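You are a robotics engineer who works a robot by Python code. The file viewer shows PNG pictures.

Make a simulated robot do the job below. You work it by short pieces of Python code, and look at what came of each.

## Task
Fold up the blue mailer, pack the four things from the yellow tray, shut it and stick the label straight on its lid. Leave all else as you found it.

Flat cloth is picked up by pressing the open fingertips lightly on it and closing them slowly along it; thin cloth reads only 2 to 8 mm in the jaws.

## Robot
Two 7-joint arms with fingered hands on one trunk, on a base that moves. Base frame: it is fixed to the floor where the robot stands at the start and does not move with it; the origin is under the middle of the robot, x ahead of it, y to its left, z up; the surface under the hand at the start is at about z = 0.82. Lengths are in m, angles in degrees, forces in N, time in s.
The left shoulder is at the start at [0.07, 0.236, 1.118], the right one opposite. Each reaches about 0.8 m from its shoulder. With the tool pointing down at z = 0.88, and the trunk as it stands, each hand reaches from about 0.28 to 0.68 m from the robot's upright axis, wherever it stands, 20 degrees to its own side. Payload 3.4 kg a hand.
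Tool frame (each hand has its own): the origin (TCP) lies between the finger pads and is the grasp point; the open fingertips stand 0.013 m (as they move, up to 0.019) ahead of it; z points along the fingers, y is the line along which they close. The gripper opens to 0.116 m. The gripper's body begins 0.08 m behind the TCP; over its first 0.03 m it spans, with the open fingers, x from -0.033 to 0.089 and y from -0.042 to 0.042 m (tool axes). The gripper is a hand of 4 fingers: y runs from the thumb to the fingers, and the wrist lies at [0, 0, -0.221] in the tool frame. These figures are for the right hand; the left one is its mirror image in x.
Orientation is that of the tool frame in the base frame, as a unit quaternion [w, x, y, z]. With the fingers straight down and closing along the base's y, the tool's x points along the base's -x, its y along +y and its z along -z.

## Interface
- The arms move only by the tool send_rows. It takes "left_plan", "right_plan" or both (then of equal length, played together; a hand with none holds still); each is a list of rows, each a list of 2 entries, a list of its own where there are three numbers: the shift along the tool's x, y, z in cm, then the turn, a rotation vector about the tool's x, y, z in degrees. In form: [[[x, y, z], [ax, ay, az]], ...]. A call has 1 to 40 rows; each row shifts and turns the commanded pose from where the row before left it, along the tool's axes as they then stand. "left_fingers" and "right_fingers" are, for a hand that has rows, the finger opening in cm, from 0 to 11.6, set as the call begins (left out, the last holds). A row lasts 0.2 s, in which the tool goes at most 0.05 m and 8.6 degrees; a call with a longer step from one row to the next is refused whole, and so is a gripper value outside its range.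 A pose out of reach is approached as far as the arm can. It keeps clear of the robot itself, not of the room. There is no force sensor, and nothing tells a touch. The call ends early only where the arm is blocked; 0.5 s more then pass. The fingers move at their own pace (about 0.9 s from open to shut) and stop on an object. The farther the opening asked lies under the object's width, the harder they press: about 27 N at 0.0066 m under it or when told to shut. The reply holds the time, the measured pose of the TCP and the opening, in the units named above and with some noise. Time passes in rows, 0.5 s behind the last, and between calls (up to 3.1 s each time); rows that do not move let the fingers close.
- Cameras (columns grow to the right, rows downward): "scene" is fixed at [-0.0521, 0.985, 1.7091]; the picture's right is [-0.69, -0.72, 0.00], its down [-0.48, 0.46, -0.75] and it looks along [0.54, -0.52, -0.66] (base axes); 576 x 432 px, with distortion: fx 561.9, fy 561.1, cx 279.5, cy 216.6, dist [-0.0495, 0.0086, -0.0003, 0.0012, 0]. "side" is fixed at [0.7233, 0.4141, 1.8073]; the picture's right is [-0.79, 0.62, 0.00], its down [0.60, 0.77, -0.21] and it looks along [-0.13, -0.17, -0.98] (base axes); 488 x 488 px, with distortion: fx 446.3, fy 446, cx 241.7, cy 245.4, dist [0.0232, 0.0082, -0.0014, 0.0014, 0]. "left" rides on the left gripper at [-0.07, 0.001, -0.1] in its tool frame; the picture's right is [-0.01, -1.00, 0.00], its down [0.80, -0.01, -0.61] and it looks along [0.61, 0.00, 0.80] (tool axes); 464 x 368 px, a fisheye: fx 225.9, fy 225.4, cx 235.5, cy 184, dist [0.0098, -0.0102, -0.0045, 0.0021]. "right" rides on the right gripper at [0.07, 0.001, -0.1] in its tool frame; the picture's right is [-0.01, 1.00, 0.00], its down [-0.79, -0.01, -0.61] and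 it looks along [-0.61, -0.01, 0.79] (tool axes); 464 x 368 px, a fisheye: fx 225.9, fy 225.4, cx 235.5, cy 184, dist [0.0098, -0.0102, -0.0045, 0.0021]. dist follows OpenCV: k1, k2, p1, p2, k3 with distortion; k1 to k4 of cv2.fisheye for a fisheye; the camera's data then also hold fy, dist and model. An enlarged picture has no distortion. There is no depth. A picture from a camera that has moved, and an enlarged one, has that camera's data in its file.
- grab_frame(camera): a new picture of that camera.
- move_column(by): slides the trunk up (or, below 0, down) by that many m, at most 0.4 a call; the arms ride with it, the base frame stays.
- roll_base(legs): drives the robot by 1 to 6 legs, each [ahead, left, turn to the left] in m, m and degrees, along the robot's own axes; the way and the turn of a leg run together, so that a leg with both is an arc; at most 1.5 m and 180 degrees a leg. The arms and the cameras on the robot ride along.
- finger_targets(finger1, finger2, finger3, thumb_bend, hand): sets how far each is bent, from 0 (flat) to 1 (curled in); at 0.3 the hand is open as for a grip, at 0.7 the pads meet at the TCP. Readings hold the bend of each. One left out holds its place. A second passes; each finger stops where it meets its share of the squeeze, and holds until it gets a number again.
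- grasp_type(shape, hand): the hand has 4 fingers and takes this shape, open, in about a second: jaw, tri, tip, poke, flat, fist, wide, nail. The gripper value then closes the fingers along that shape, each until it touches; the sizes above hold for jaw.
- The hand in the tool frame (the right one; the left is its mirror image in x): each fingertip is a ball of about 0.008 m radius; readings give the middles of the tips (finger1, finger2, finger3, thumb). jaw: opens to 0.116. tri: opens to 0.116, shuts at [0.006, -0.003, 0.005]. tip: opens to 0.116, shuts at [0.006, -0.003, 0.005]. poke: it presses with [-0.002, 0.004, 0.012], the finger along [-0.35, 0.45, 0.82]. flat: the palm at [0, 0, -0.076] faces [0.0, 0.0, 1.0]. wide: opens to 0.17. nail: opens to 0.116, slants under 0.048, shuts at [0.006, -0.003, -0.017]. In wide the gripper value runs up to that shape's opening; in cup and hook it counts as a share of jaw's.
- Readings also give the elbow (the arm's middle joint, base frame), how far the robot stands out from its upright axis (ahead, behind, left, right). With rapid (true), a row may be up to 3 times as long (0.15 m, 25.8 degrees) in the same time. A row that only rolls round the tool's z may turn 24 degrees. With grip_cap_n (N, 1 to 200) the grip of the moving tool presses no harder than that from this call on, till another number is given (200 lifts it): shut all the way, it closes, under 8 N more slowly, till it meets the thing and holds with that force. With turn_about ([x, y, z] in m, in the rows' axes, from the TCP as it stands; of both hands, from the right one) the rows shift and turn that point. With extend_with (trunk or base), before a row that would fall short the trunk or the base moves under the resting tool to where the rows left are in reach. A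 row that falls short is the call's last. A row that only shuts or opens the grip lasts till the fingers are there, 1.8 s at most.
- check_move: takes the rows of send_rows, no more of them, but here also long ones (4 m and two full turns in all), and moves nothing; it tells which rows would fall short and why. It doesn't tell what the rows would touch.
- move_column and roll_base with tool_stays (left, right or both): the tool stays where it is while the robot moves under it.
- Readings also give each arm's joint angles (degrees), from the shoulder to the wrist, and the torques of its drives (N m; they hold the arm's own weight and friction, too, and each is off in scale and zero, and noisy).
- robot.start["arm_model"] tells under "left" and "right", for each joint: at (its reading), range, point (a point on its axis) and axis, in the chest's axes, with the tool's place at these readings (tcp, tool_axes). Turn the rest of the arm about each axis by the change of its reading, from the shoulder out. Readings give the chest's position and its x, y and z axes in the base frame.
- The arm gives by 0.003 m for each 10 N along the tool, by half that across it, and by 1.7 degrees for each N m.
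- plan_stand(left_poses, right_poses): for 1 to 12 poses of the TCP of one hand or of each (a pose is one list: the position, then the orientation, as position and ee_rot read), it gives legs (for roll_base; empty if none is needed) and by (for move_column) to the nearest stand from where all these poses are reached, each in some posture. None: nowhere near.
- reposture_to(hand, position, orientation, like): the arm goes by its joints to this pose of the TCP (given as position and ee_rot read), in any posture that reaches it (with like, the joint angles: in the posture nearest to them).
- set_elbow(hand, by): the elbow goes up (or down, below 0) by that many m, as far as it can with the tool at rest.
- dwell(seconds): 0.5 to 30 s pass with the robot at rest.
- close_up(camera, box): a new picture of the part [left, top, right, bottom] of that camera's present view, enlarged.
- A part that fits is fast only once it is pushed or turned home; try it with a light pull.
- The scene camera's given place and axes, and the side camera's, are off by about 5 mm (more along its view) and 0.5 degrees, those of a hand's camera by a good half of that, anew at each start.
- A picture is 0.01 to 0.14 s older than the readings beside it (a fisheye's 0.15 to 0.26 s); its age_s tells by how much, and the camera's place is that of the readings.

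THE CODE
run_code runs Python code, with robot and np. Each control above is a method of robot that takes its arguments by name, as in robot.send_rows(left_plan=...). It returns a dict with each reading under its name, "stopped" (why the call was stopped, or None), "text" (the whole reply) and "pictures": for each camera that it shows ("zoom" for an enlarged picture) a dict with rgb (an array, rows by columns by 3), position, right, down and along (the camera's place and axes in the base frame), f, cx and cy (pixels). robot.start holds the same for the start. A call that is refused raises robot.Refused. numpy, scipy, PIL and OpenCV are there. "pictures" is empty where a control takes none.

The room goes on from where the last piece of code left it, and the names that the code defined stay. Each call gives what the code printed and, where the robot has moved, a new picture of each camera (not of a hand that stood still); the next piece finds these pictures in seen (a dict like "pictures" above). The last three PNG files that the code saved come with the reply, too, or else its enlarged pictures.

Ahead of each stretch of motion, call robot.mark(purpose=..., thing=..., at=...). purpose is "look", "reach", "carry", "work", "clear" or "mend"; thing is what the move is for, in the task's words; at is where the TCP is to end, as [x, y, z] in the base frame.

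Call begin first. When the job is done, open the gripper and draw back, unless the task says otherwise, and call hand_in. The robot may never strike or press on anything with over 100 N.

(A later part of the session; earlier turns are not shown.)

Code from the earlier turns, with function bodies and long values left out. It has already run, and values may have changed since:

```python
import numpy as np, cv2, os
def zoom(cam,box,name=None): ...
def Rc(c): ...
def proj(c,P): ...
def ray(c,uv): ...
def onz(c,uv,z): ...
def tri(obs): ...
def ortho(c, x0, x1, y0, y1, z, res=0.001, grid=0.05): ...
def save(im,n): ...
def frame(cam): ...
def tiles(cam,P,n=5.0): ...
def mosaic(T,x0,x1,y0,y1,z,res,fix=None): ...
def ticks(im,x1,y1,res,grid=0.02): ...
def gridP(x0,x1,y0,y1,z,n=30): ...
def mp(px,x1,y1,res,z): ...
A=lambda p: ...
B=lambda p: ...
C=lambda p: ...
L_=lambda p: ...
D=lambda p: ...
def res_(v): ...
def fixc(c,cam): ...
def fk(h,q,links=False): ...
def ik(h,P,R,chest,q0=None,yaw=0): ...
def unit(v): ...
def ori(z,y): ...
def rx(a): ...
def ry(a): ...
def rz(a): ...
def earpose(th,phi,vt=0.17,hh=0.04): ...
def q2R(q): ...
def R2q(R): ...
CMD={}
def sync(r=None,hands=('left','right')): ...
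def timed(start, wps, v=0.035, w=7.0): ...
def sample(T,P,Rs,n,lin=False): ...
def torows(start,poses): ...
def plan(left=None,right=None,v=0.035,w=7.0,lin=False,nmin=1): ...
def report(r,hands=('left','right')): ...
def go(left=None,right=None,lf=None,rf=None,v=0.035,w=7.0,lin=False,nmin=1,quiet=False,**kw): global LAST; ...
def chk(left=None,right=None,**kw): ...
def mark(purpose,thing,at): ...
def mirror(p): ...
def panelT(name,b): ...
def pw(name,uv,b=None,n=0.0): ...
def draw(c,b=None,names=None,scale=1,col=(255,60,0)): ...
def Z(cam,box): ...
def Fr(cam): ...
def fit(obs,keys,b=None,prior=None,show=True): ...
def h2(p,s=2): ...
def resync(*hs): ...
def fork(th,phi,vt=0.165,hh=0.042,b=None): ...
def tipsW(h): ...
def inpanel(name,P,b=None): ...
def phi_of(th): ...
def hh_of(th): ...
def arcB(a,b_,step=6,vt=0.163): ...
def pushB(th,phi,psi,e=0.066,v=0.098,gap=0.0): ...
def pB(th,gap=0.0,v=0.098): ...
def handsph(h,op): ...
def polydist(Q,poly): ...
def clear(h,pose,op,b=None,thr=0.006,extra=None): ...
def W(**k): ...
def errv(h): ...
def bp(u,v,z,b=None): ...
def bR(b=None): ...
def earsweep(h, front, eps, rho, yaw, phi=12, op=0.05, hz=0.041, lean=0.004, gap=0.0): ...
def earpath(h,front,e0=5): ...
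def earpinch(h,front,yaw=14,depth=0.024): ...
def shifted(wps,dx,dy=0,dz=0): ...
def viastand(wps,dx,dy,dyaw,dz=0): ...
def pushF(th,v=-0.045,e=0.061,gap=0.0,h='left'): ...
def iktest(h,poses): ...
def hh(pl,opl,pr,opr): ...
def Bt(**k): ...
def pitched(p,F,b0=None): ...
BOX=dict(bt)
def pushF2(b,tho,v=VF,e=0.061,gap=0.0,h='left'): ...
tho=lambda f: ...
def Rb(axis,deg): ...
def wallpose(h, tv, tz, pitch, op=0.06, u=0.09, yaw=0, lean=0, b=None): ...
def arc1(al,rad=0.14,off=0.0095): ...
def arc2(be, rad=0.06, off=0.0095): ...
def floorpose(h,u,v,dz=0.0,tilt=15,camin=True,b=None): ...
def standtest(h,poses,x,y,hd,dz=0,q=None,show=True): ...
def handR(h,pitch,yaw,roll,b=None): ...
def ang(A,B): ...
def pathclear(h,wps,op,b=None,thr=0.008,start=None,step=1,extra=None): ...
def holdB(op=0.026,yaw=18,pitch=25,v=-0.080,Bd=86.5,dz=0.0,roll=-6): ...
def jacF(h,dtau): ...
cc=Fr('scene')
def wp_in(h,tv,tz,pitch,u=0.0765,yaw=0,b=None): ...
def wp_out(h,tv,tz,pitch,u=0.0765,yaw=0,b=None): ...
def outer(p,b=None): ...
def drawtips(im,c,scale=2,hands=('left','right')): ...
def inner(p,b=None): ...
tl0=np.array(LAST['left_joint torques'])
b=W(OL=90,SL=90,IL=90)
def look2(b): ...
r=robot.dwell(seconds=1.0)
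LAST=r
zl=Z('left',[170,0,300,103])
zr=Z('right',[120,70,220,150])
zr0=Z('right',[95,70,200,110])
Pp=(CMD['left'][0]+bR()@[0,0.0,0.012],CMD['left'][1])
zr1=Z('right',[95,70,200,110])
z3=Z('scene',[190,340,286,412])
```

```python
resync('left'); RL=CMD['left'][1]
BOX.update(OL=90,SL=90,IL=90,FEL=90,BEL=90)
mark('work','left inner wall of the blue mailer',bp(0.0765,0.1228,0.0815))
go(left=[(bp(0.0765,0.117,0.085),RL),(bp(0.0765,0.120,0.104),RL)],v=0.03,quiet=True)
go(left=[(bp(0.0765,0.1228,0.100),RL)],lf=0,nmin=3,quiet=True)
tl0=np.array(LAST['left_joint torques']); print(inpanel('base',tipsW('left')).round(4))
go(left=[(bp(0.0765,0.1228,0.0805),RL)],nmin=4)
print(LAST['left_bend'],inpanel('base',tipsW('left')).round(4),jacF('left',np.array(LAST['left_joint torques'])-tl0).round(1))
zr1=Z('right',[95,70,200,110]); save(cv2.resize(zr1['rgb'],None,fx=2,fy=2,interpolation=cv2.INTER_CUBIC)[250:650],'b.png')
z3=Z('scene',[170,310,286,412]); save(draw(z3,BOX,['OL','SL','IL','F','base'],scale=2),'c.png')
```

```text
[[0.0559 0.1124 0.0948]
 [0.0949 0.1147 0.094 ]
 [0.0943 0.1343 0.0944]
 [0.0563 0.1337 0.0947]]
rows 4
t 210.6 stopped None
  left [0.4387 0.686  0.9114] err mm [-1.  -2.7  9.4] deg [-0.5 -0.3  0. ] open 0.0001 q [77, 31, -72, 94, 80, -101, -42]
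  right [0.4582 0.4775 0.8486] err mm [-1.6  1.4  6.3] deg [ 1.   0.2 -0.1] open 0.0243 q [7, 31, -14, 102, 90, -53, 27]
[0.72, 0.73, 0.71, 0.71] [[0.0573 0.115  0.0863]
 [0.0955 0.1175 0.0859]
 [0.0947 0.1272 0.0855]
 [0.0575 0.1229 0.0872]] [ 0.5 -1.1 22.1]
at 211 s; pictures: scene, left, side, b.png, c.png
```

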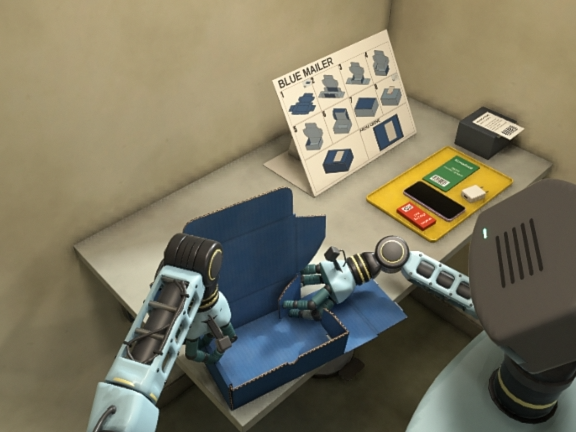

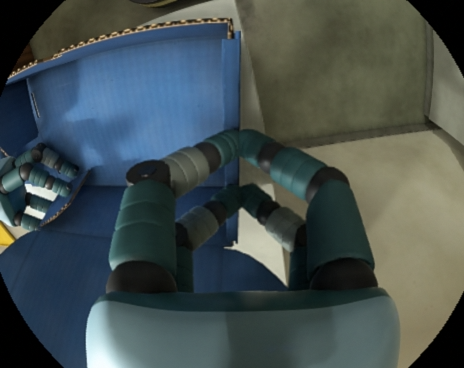

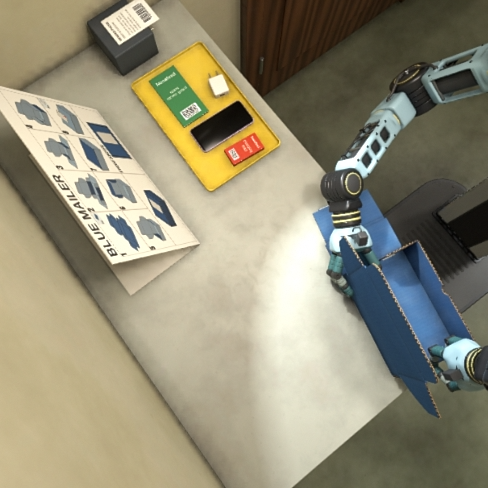

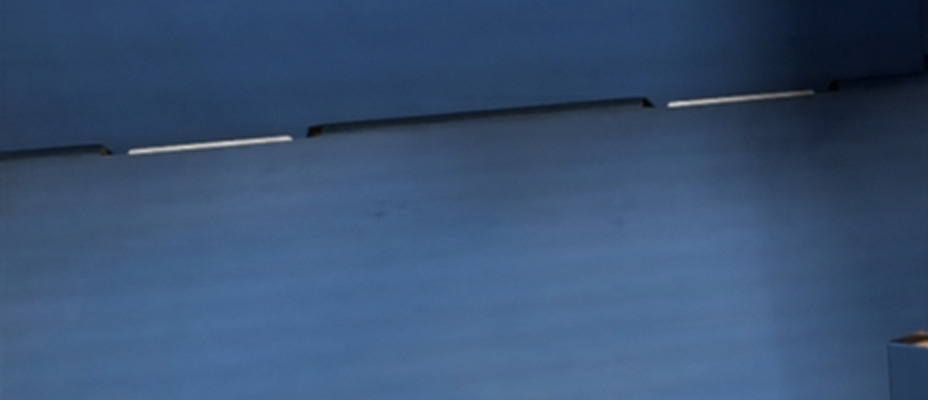

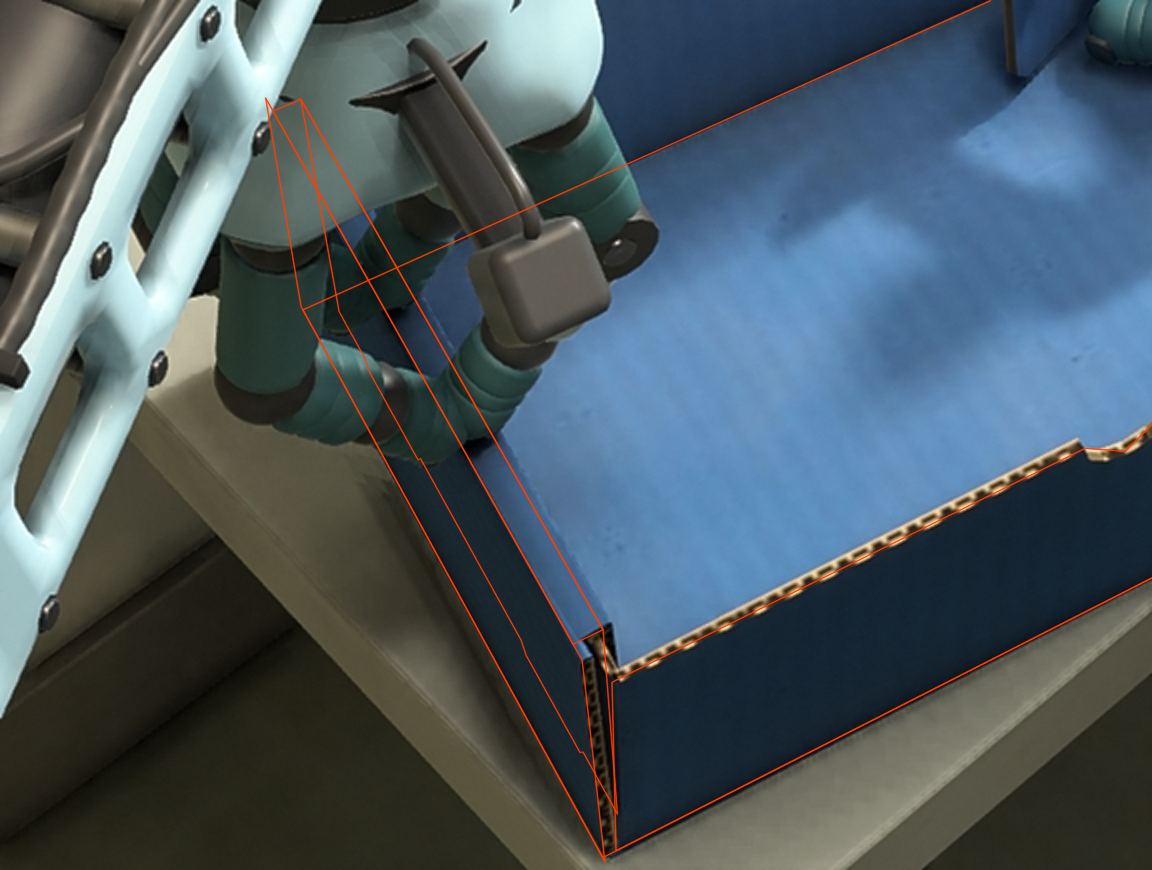

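```python
BOX.update(B=85,lid=-1)
Lwp=[(bp(0.0765,0.120,0.100),RL),(bp(0.0765,0.075,0.098),RL),(bp(0.0765,0.045,0.055),RL),(bp(0.0765,0.04,0.022),RL,0.015),(bp(0.0765,0.04,0.0045),RL,0.005)]
pathclear('left',Lwp,0.0)
RH=CMD['right'][1]; p0=np.array(LAST['right_position'])
UR=wallpose('right',0.256,-0.026,14,u=0.012,yaw=8)
Rout=[(p0+[0,0,0.008],RH,0.006),(p0+[0,0,0.012]-bR()@[0.008,0.035,0],RH,0.012),(bp(0.115,-0.17,0.052),handR('right',18,12,-8))]
Rwp=[(bp(0.04,-0.235,0.068),handR('right',17,10,-48)),wallpose('right',0.262,0.035,15,u=-0.036,yaw=8),wallpose('right',0.262,-0.022,14,u=-0.034,yaw=8),UR]
b=W(BER=95)
pathclear('right',Rout+Rwp,0.06,b)
PR1=[wallpose('right',*arc1(a,0.137),p,yaw=yw,u=u) for a,p,yw,u in[(5,15,8,0.013),(20,19,8,0.014),(36,28,8,0.022)]]
for p,a in zip([UR]+PR1,(0,8,22,37)): print(a,clear('right',p,0.06,W(BER=95,OR=a),thr=0.012))
r=chk(right=Rout+Rwp+PR1)
```

```text
left 6 [0.076 0.04  0.016] ['base/f1tip 2', 'table/f1tip 4']
left 7 [0.076 0.04  0.01 ] ['base/f1tip -4', 'table/f1tip -2']
left 8 [0.076 0.04  0.006] ['base/f1tip -8', 'table/f1tip -6']
left 9 [0.076 0.04  0.005] ['base/f1tip -9', 'table/f1tip -7']
right 0 [ 0.146 -0.078  0.028] ['base/f3tip -2', 'FER/f3kn 6', 'BER/f3kn -10', 'table/f3tip -0']
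right 1 [ 0.145 -0.078  0.034] ['base/f3tip 3', 'FER/f3kn 6', 'BER/f3kn -10', 'DR/f1prox 5', 'table/f3tip 5']
right 2 [ 0.144 -0.079  0.036] ['base/f3tip 6', 'FER/f3kn 5', 'BER/f3kn -8', 'DR/f1prox 4', 'table/f3tip 8']
right 3 [ 0.142 -0.089  0.037] ['base/f3tip 7', 'FER/thkn 7', 'BER/thkn -9', 'DR/f1prox 7']
right 4 [ 0.139 -0.103  0.038] ['base/f3tip 8', 'BER/thmid -10']
right 5 [ 0.133 -0.124  0.041] ['B/f1tip 6', 'BER/thmid -6']
right 15 [ 0.002 -0.257  0.055] ['IR/f3tip 5']
right 16 [-0.013 -0.265  0.045] ['IR/f3tip 5']
right 22 [ 0.011 -0.27  -0.062] ['IR/f2mid 5']
0 ['IR/f2mid 5']
8 ['IR/f2mid -0']
22 ['IR/f2mid 1']
37 ['IR/f2mid 1', 'table/f3tip 11']
26 every row is in reach
right fingertips at the last pose, as now bent (base frame): [[0.282, 0.354, 0.879], [0.317, 0.339, 0.88], [0.312, 0.32, 0.846], [0.278, 0.334, 0.842]]
at 211 s; pictures: scene, side
```

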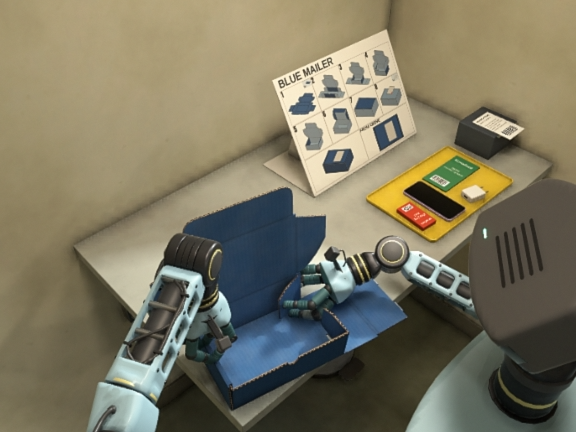

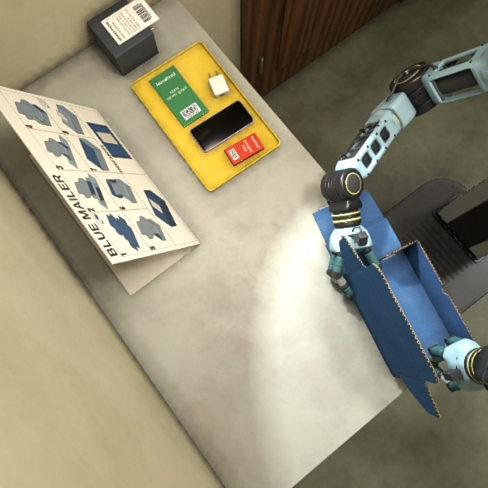

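```python
mark('clear','back right ear of the blue mailer',Rout[-1][0])
go(left=Lwp,right=Rout,rf=5)
print(inpanel('base',tipsW('left')).round(4),jacF('left',np.array(LAST['left_joint torques'])-tl0).round(1))
z1=Z('side',[290,190,450,350]); save(draw(z1,W(BER=95),scale=2),'a.png')
cr=Fr('right'); save(draw(cr,W(BER=95),['base','B','BER','FER','F'],scale=2),'b.png')
z3=Z('scene',[240,250,400,370]); save(draw(z3,W(BER=95),scale=2),'c.png')
```

```text
rows 10
t 213.7 stopped None
  left [0.4226 0.6067 0.8354] err mm [ 2.5 -1.5  9.4] deg [-0.3 -0.7 -0.1] open 0.0001 q [72, 19, -79, 89, 73, -94, -35]
  right [0.4066 0.397  0.8719] err mm [-1.2  1.9 -1.6] deg [ 0.1  0.2 -0.2] open 0.0502 q [-7, 40, 3, 110, 103, -62, 15]
[[0.0604 0.0342 0.0102]
 [0.0986 0.0367 0.0099]
 [0.0983 0.0448 0.0103]
 [0.0606 0.0421 0.0112]] [ 2.2  2.4 25.9]
at 214 s; pictures: scene, right, left, side, a.png, b.png, c.png
```

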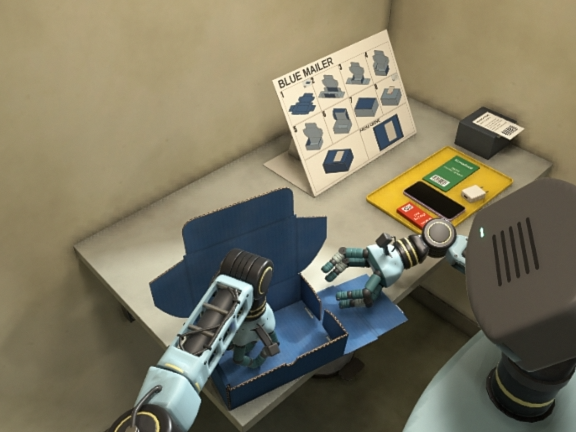

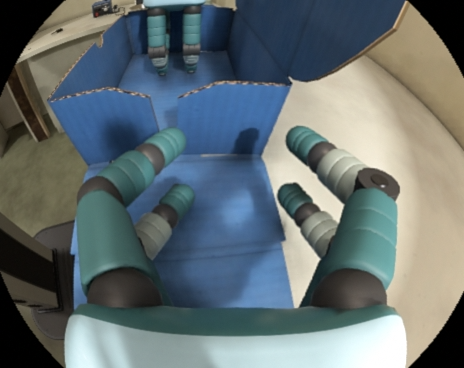

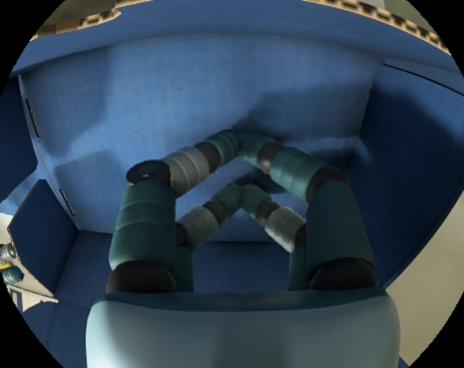

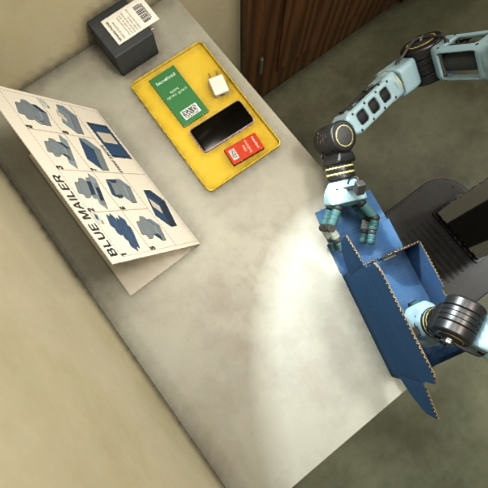

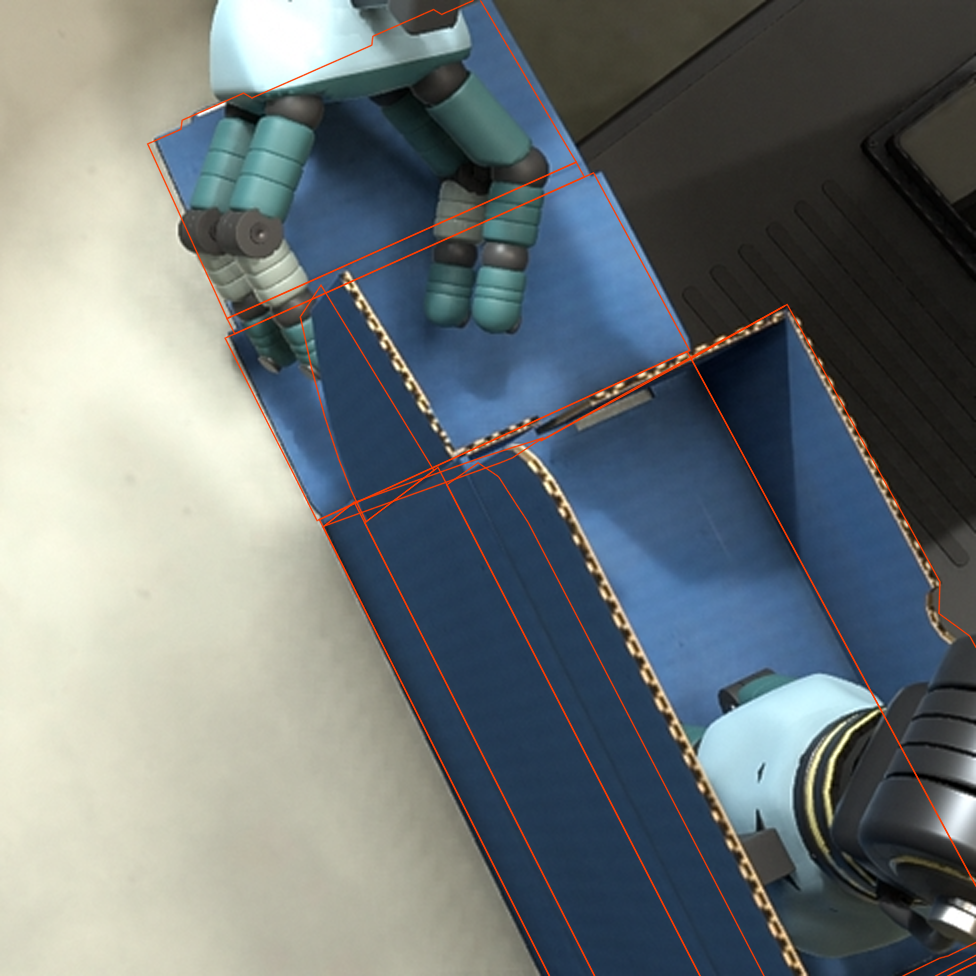

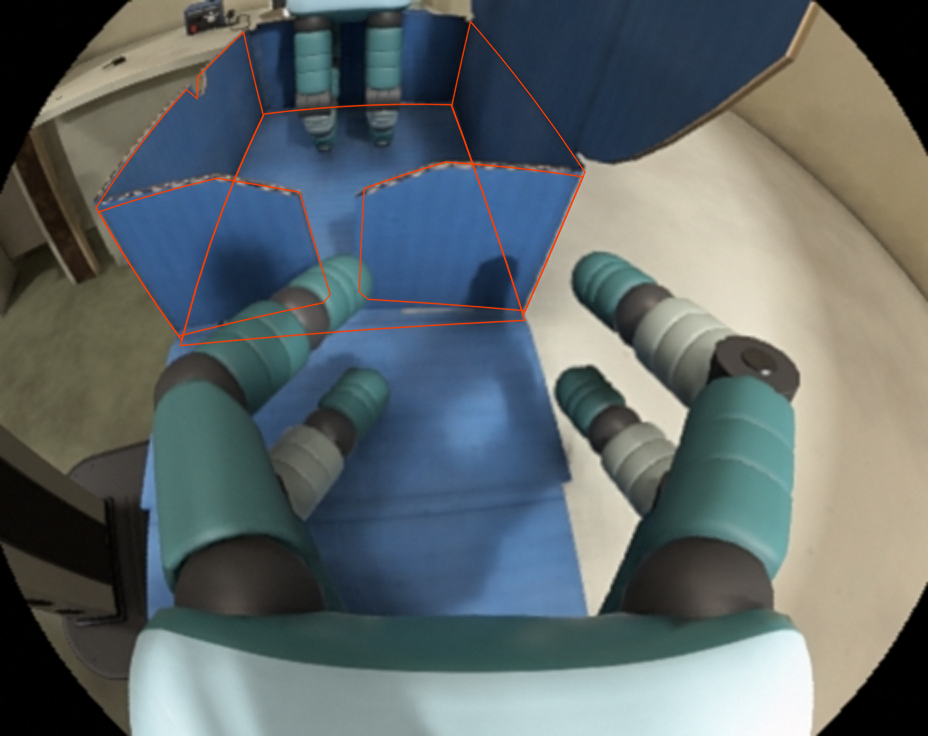

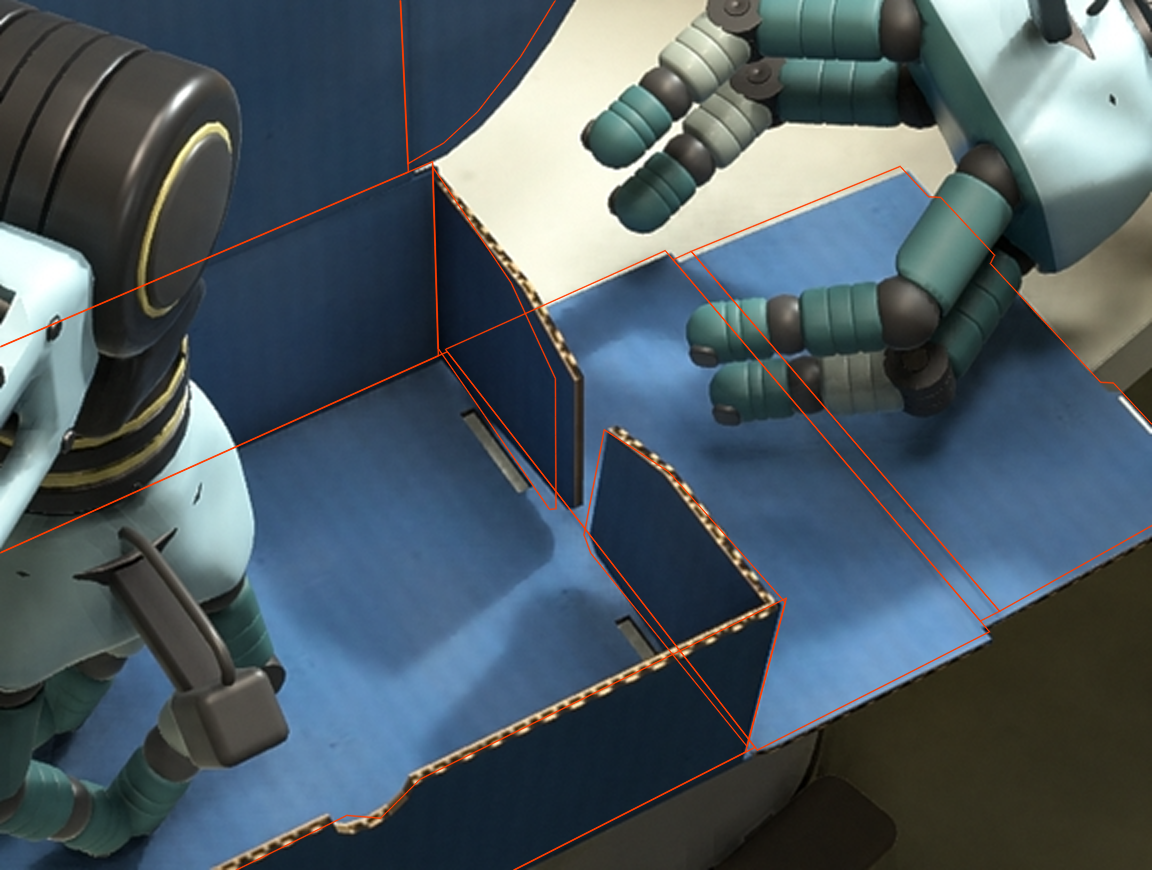

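```python
obs=[(z1,'IR',(0.147,-0.2724),h2((155,140))),(z1,'OR',(0.154,-0.1932),h2((230,340))),(z1,'OR',(-0.001,-0.1932),h2((601,172))),(z3,'IR',(0.147,-0.2724),h2((905,170))),(z3,'OR',(0.154,-0.1932),h2((669,254))),(z3,'OR',(-0.001,-0.1932),h2((990,636))),(z3,'base',(0,-0.1182),h2((748,755))),(cc,'base',(0,0.1182),proj(cc,pw('base',(0,0.1182)))+[0.2,0])]
b=fit(obs,['x','y','yaw']); BOX.update(b); BOX.update(BER=91,lid=1,DR=4,F=84.5)
UR=wallpose('right',0.256,-0.027,14,u=0.012,yaw=8)
Rwp=[(bp(0.04,-0.235,0.076),handR('right',17,10,-48)),wallpose('right',0.262,0.045,15,u=-0.036,yaw=8),wallpose('right',0.262,-0.022,14,u=-0.034,yaw=8),UR]
PR1=[wallpose('right',*arc1(a,0.137),p,yaw=yw,u=u)+(0.016,) for a,p,yw,u in[(5,15,8,0.013),(20,19,8,0.014),(37,28,8,0.022)]]
resync('right'); pathclear('right',Rwp,0.06)
mark('reach','right side wall of the blue mailer',UR[0])
go(right=Rwp,rf=6,quiet=True)
mark('work','right side wall of the blue mailer',PR1[-1][0])
go(right=PR1)
z3=Z('scene',[270,230,430,350]); save(drawtips(draw(z3,W(OR=33,SR=6,IR=6),scale=2),z3),'c.png')
z1=Z('side',[290,160,450,320]); save(drawtips(draw(z1,W(OR=33,SR=6,IR=6),scale=2),z1),'a.png')
```

```text
{'x': 0.3362, 'y': 0.5889, 'yaw': -14.2} res [-0.6, 0.5, -0.2, -2.2, -0.7, 0.7, -0.1, 1.0, -0.3, 0.4, -0.3, 1.5, 2.6, -1.0, -1.1, 0.1]
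right 15 [ 0.011 -0.27  -0.063] ['IR/f2mid 6']
rows 7
t 219.3 stopped None
  left [0.4226 0.6065 0.8353] err mm [ 2.5 -1.7  9.3] deg [-0.3 -0.7 -0.1] open 0.0001 q [72, 19, -79, 88, 72, -94, -35]
  right [0.2926 0.3351 0.8672] err mm [-1.7 -0.9  2.1] deg [-0.2 -0.2  0.3] open 0.0594 q [-29, 30, 31, 124, 99, -84, -73]
at 219 s; pictures: scene, right, side, c.png, a.png
```

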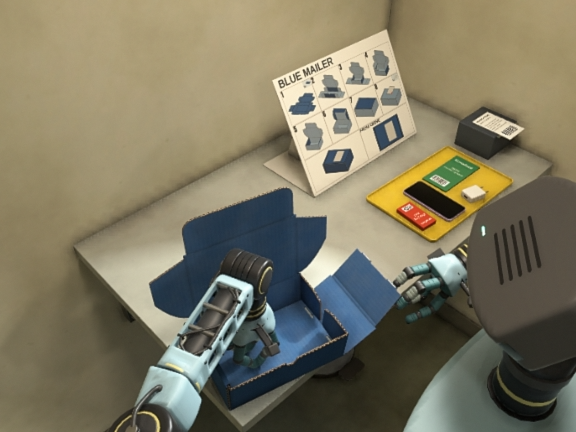

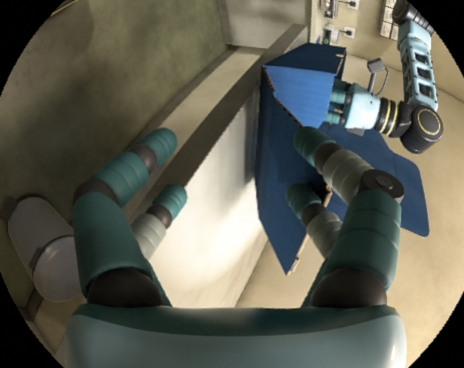

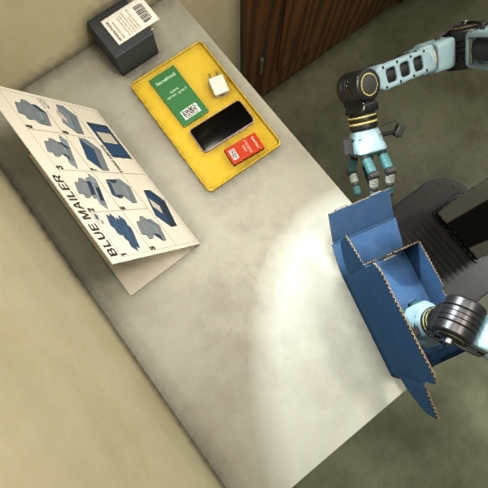

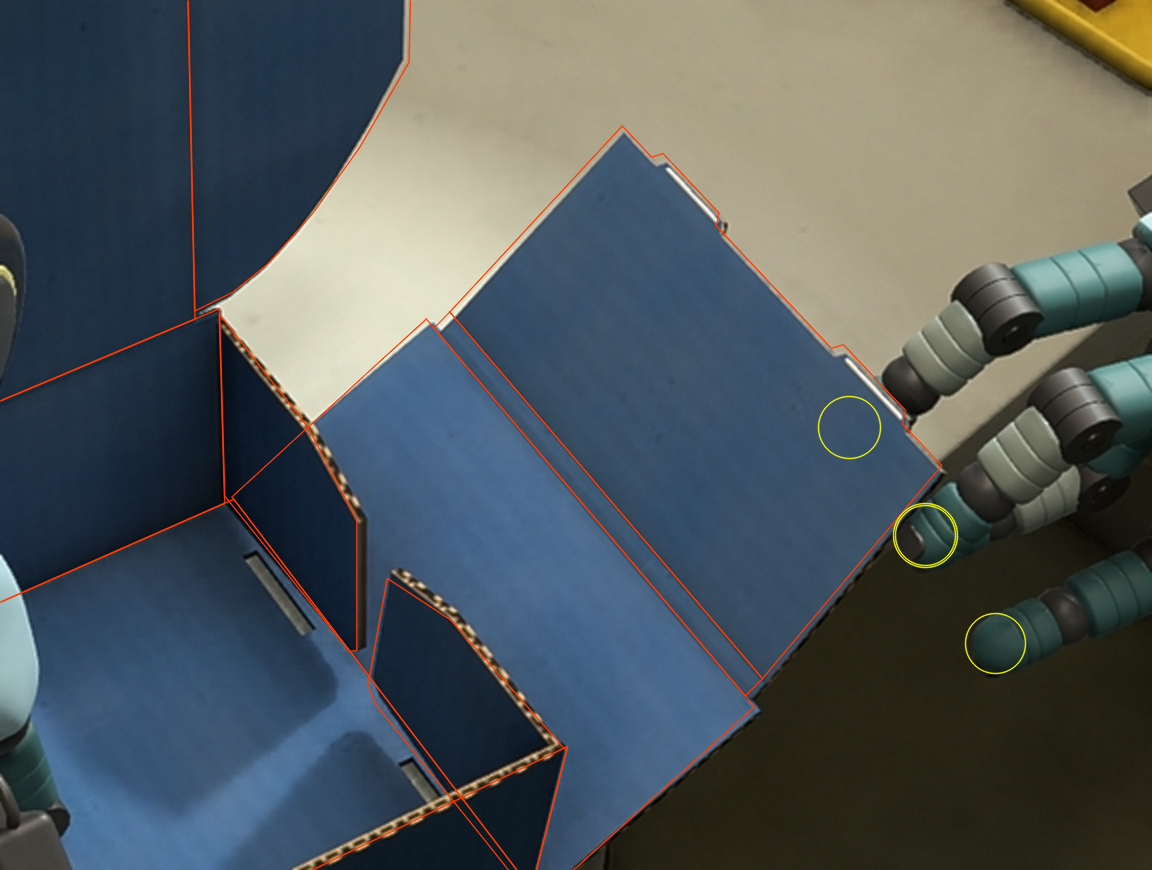

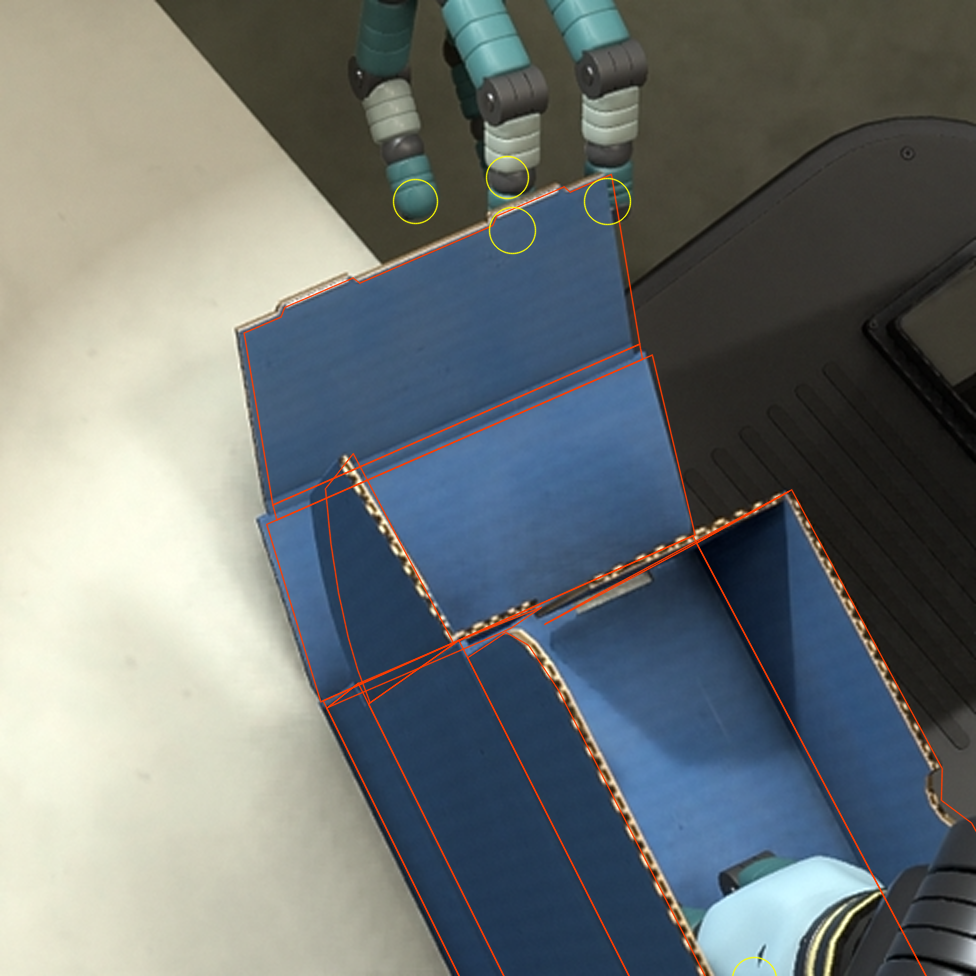

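```python
mark('work','right side wall of the blue mailer',CMD['right'][0])
r=robot.finger_targets(finger1=0.365,finger2=0.365,finger3=0.67,thumb_bend=0.67,hand='right'); LAST=r
resync('right')
P1b=[wp_in('right',*arc1(a,0.137),p,yaw=yw,u=u) for a,p,yw,u in[(54,39,6,0.045),(67,50,4,0.066),(80,59,2,0.075),(91,64,0,0.0765)]]
P2=[wp_in('right',*arc2(be,rad),p) for be,rad,p in[(22,0.058,65),(48,0.055,63)]]
r=chk(right=P1b+P2)
if 'every row is in reach' in r['text']:
    mark('work','right side wall of the blue mailer',P2[-1][0])
    go(right=P1b+P2,v=0.018)
    print(LAST['right_fingertips'])
b=W(OR=90,SR=24,IR=24)
z3=Z('scene',[240,230,400,350]); save(drawtips(draw(z3,b,scale=2),z3),'c.png')
z1=Z('side',[320,190,450,320]); save(drawtips(draw(z1,b,scale=2),z1),'a.png')
```

```text
7 every row is in reach
right fingertips at the last pose, as now bent (base frame): [[0.37, 0.491, 0.94], [0.407, 0.481, 0.941], [0.393, 0.425, 0.913], [0.357, 0.435, 0.915]]
rows 10
t 223.3 stopped None
  left [0.4226 0.6065 0.8353] err mm [ 2.5 -1.7  9.3] deg [-0.3 -0.5 -0.1] open 0.0001 q [72, 19, -79, 89, 72, -94, -35]
  right [0.3765 0.4392 0.9223] err mm [-0.6  0.8 -1.6] deg [ 0.4  0.2 -0.1] open 0.0539 q [36, 45, -26, 121, 78, -97, -24]
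[[0.0188, 0.0561, 0.0052], [-0.0188, 0.0565, 0.0048], [-0.019, -0.0126, 0.0054], [0.0179, -0.0121, 0.0037]]
at 223 s; pictures: scene, right, side, c.png, a.png
```

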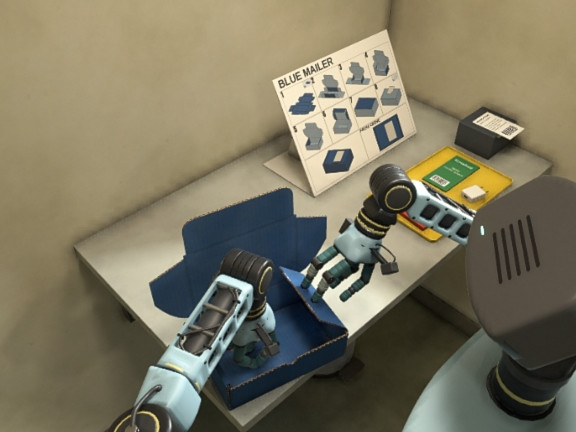

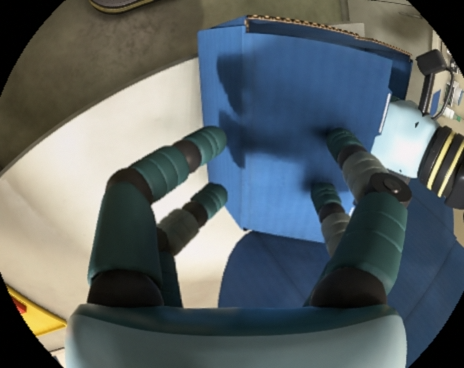

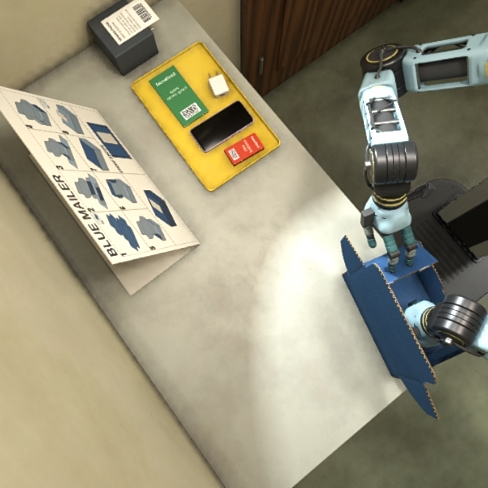

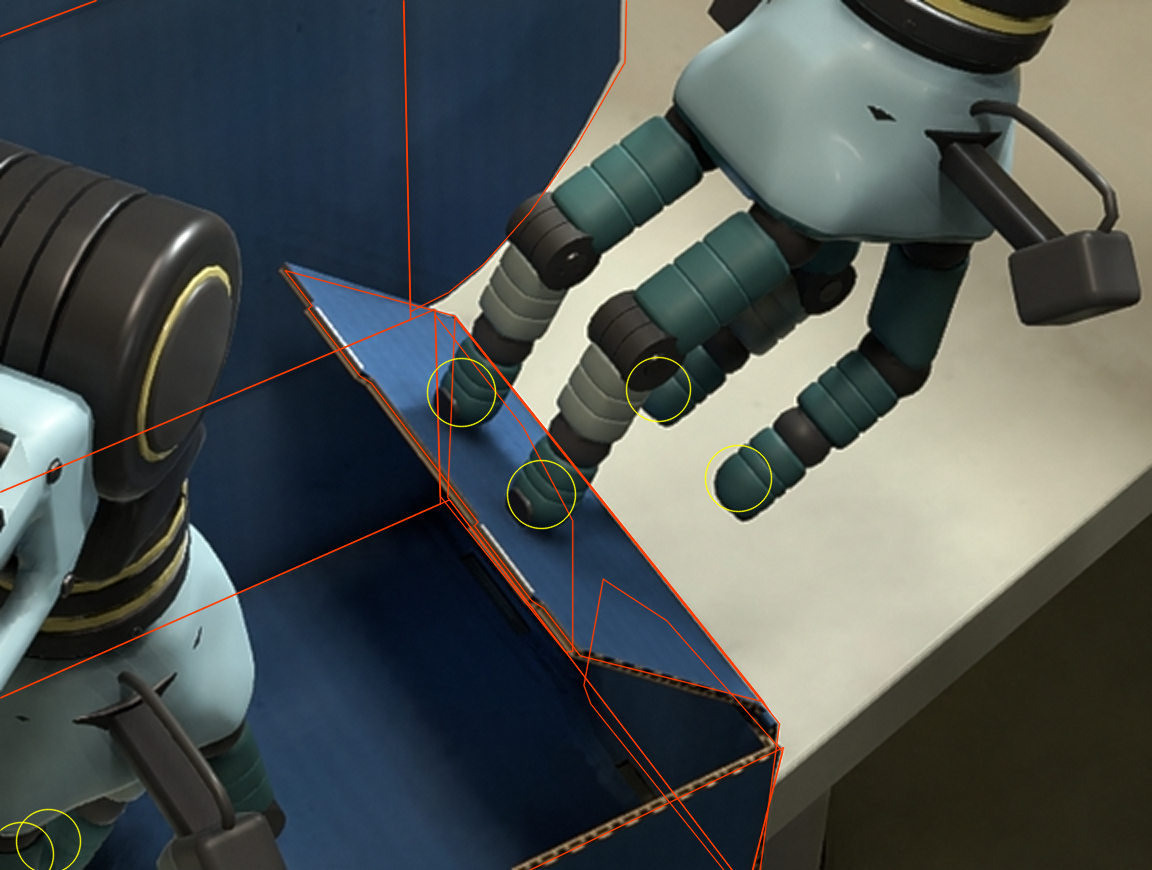

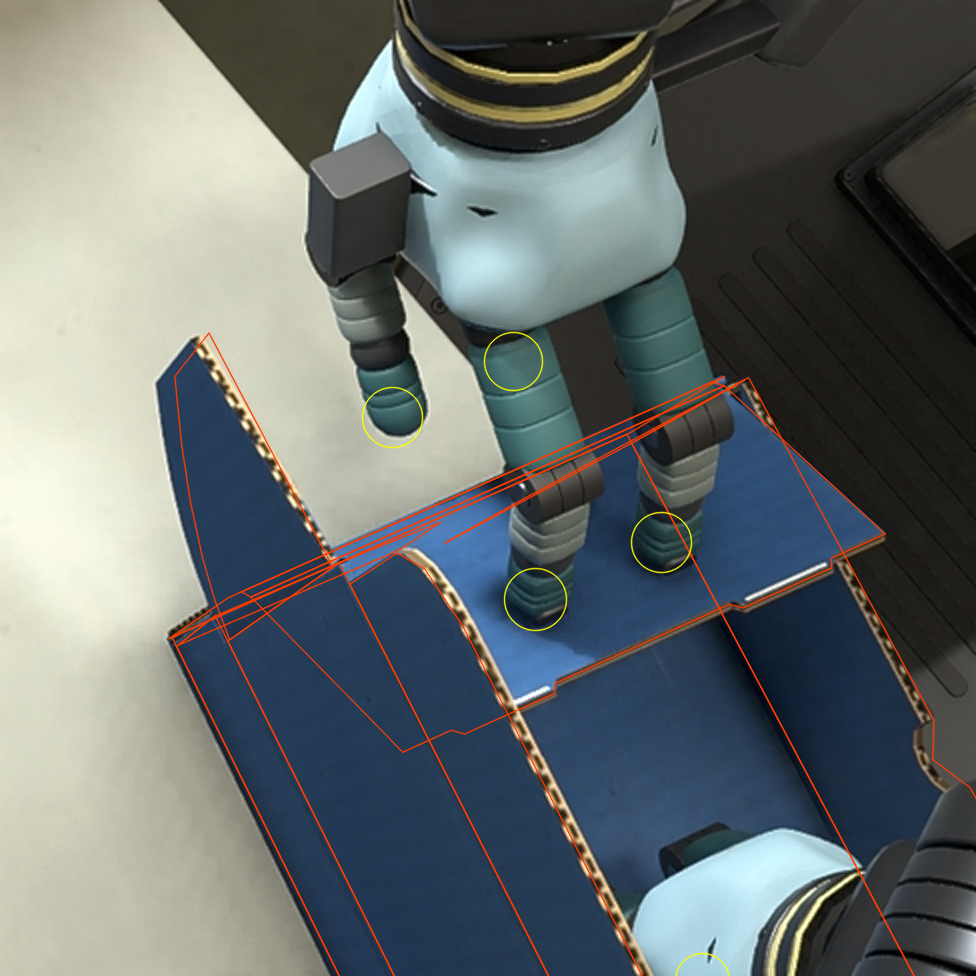

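```python
P3=[wp_out('right',0.1315,0.078,62),wp_out('right',0.1275,0.062,66),wp_out('right',0.1262,0.051,78),wp_out('right',0.1258,0.040,90)]
mark('work','right inner wall of the blue mailer',P3[-1][0])
go(right=P3,v=0.009,w=5)
print(LAST['right_fingertips'],inpanel('base',tipsW('right')).round(3)); tr0=np.array(LAST['right_joint torques'])
b=W(OR=90,SR=65,IR=65)
z3=Z('scene',[240,230,400,350]); save(drawtips(draw(z3,b,scale=2),z3),'c.png')
cr=Fr('right'); save(draw(cr,b,['OR','SR','IR','F','base'],scale=2),'a.png')
```

```text
rows 9
t 225.7 stopped None
  left [0.4226 0.6066 0.8353] err mm [ 2.5 -1.6  9.3] deg [-0.3 -0.5 -0.1] open 0.0001 q [72, 19, -79, 89, 72, -94, -35]
  right [0.3823 0.4621 0.8671] err mm [-0.4  1.5  0.6] deg [0.2 0.3 0.1] open 0.0529 q [59, 35, -60, 109, 69, -107, -13]
[[0.0186, 0.0556, 0.0061], [-0.019, 0.056, 0.0053], [-0.0191, -0.0116, 0.0053], [0.019, -0.0126, 0.0067]] [[ 0.057 -0.056  0.04 ]
 [ 0.095 -0.056  0.04 ]
 [ 0.095 -0.123  0.04 ]
 [ 0.057 -0.124  0.039]]
at 226 s; pictures: scene, right, side, c.png, a.png
```

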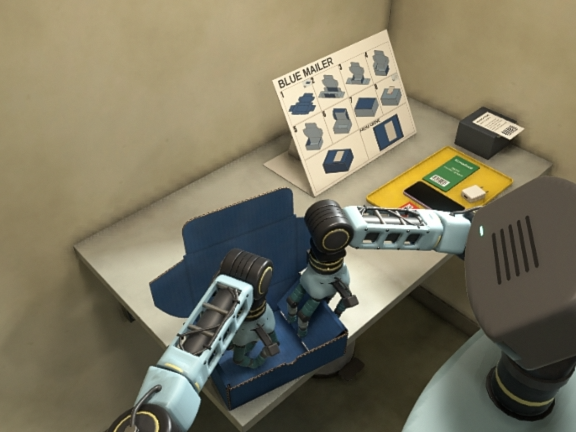

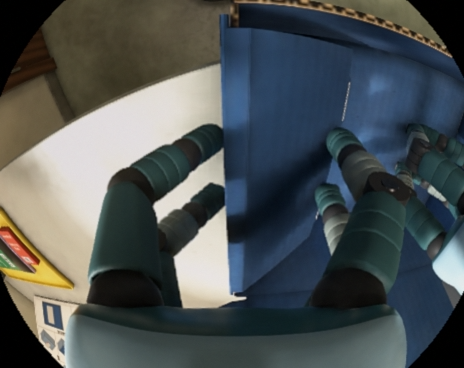

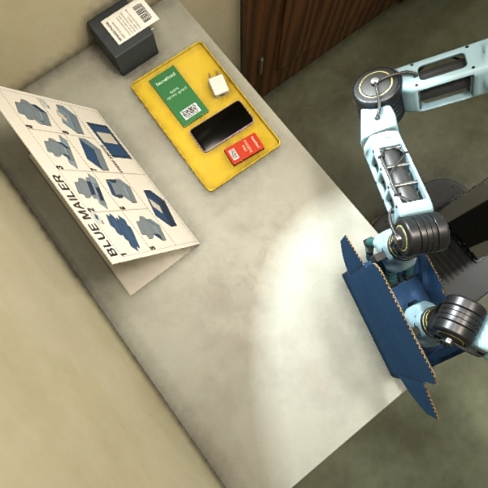

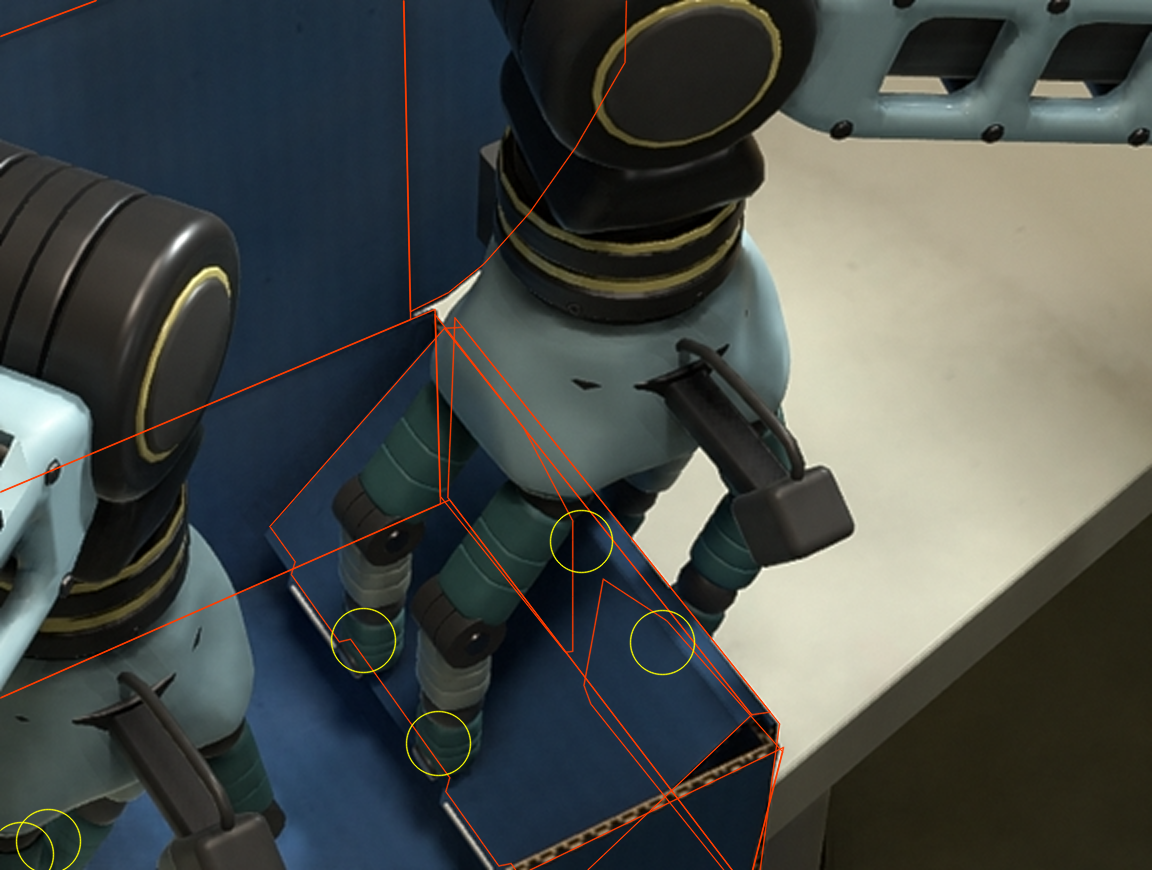

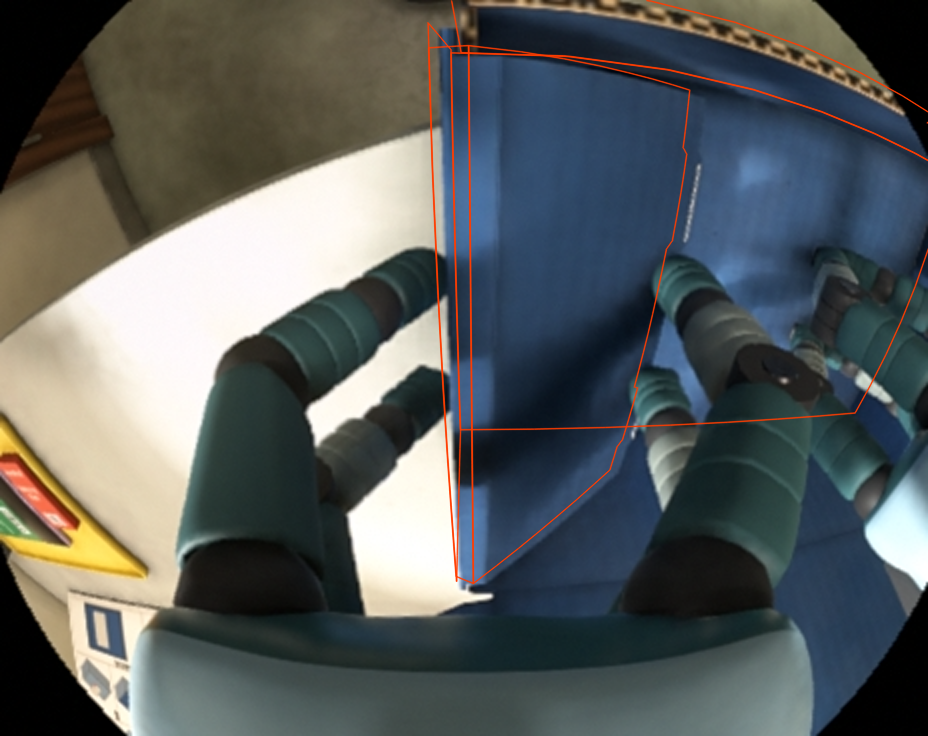

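```python
mark('work','right inner wall of the blue mailer',CMD['right'][0]+[0,0,-0.016])
r=robot.finger_targets(finger1=0.72,finger2=0.72,hand='right'); LAST=r; print(r['right_bend'])
Pp=(CMD['right'][0]+bR()@[0,-0.001,-0.016],CMD['right'][1])
go(right=[Pp],rf=0,nmin=6)
r=robot.dwell(seconds=1.2); LAST=r
print(LAST['right_bend'],inpanel('base',tipsW('right')).round(4),jacF('right',np.array(LAST['right_joint torques'])-tr0).round(1))
b=W(OR=90,SR=90,IR=90)
z3=Z('scene',[280,280,376,352]); save(draw(z3,b,['OR','SR','IR','F','base'],scale=2),'c.png')
zl=Z('left',[0,70,110,240]); save(cv2.resize(zl['rgb'],None,fx=2,fy=2,interpolation=cv2.INTER_CUBIC),'a.png')
```

```text
[0.43, 0.56, 0.67, 0.7]
rows 6
t 228.8 stopped None
  left [0.4226 0.6066 0.8353] err mm [ 2.5 -1.6  9.3] deg [-0.3 -0.5 -0.1] open 0.0001 q [72, 19, -79, 89, 72, -94, -35]
  right [0.3819 0.4591 0.8515] err mm [-0.6 -0.6  1. ] deg [-0.1  0.   0.1] open 0.0116 q [61, 37, -65, 108, 70, -103, -13]
[0.66, 0.67, 0.72, 0.7] [[ 0.056  -0.102   0.0254]
 [ 0.0931 -0.103   0.025 ]
 [ 0.0943 -0.1213  0.0258]
 [ 0.0556 -0.1212  0.0239]] [ -4.2 -10.8  -4.5]
at 230 s; pictures: scene, right, side, c.png, a.png
```

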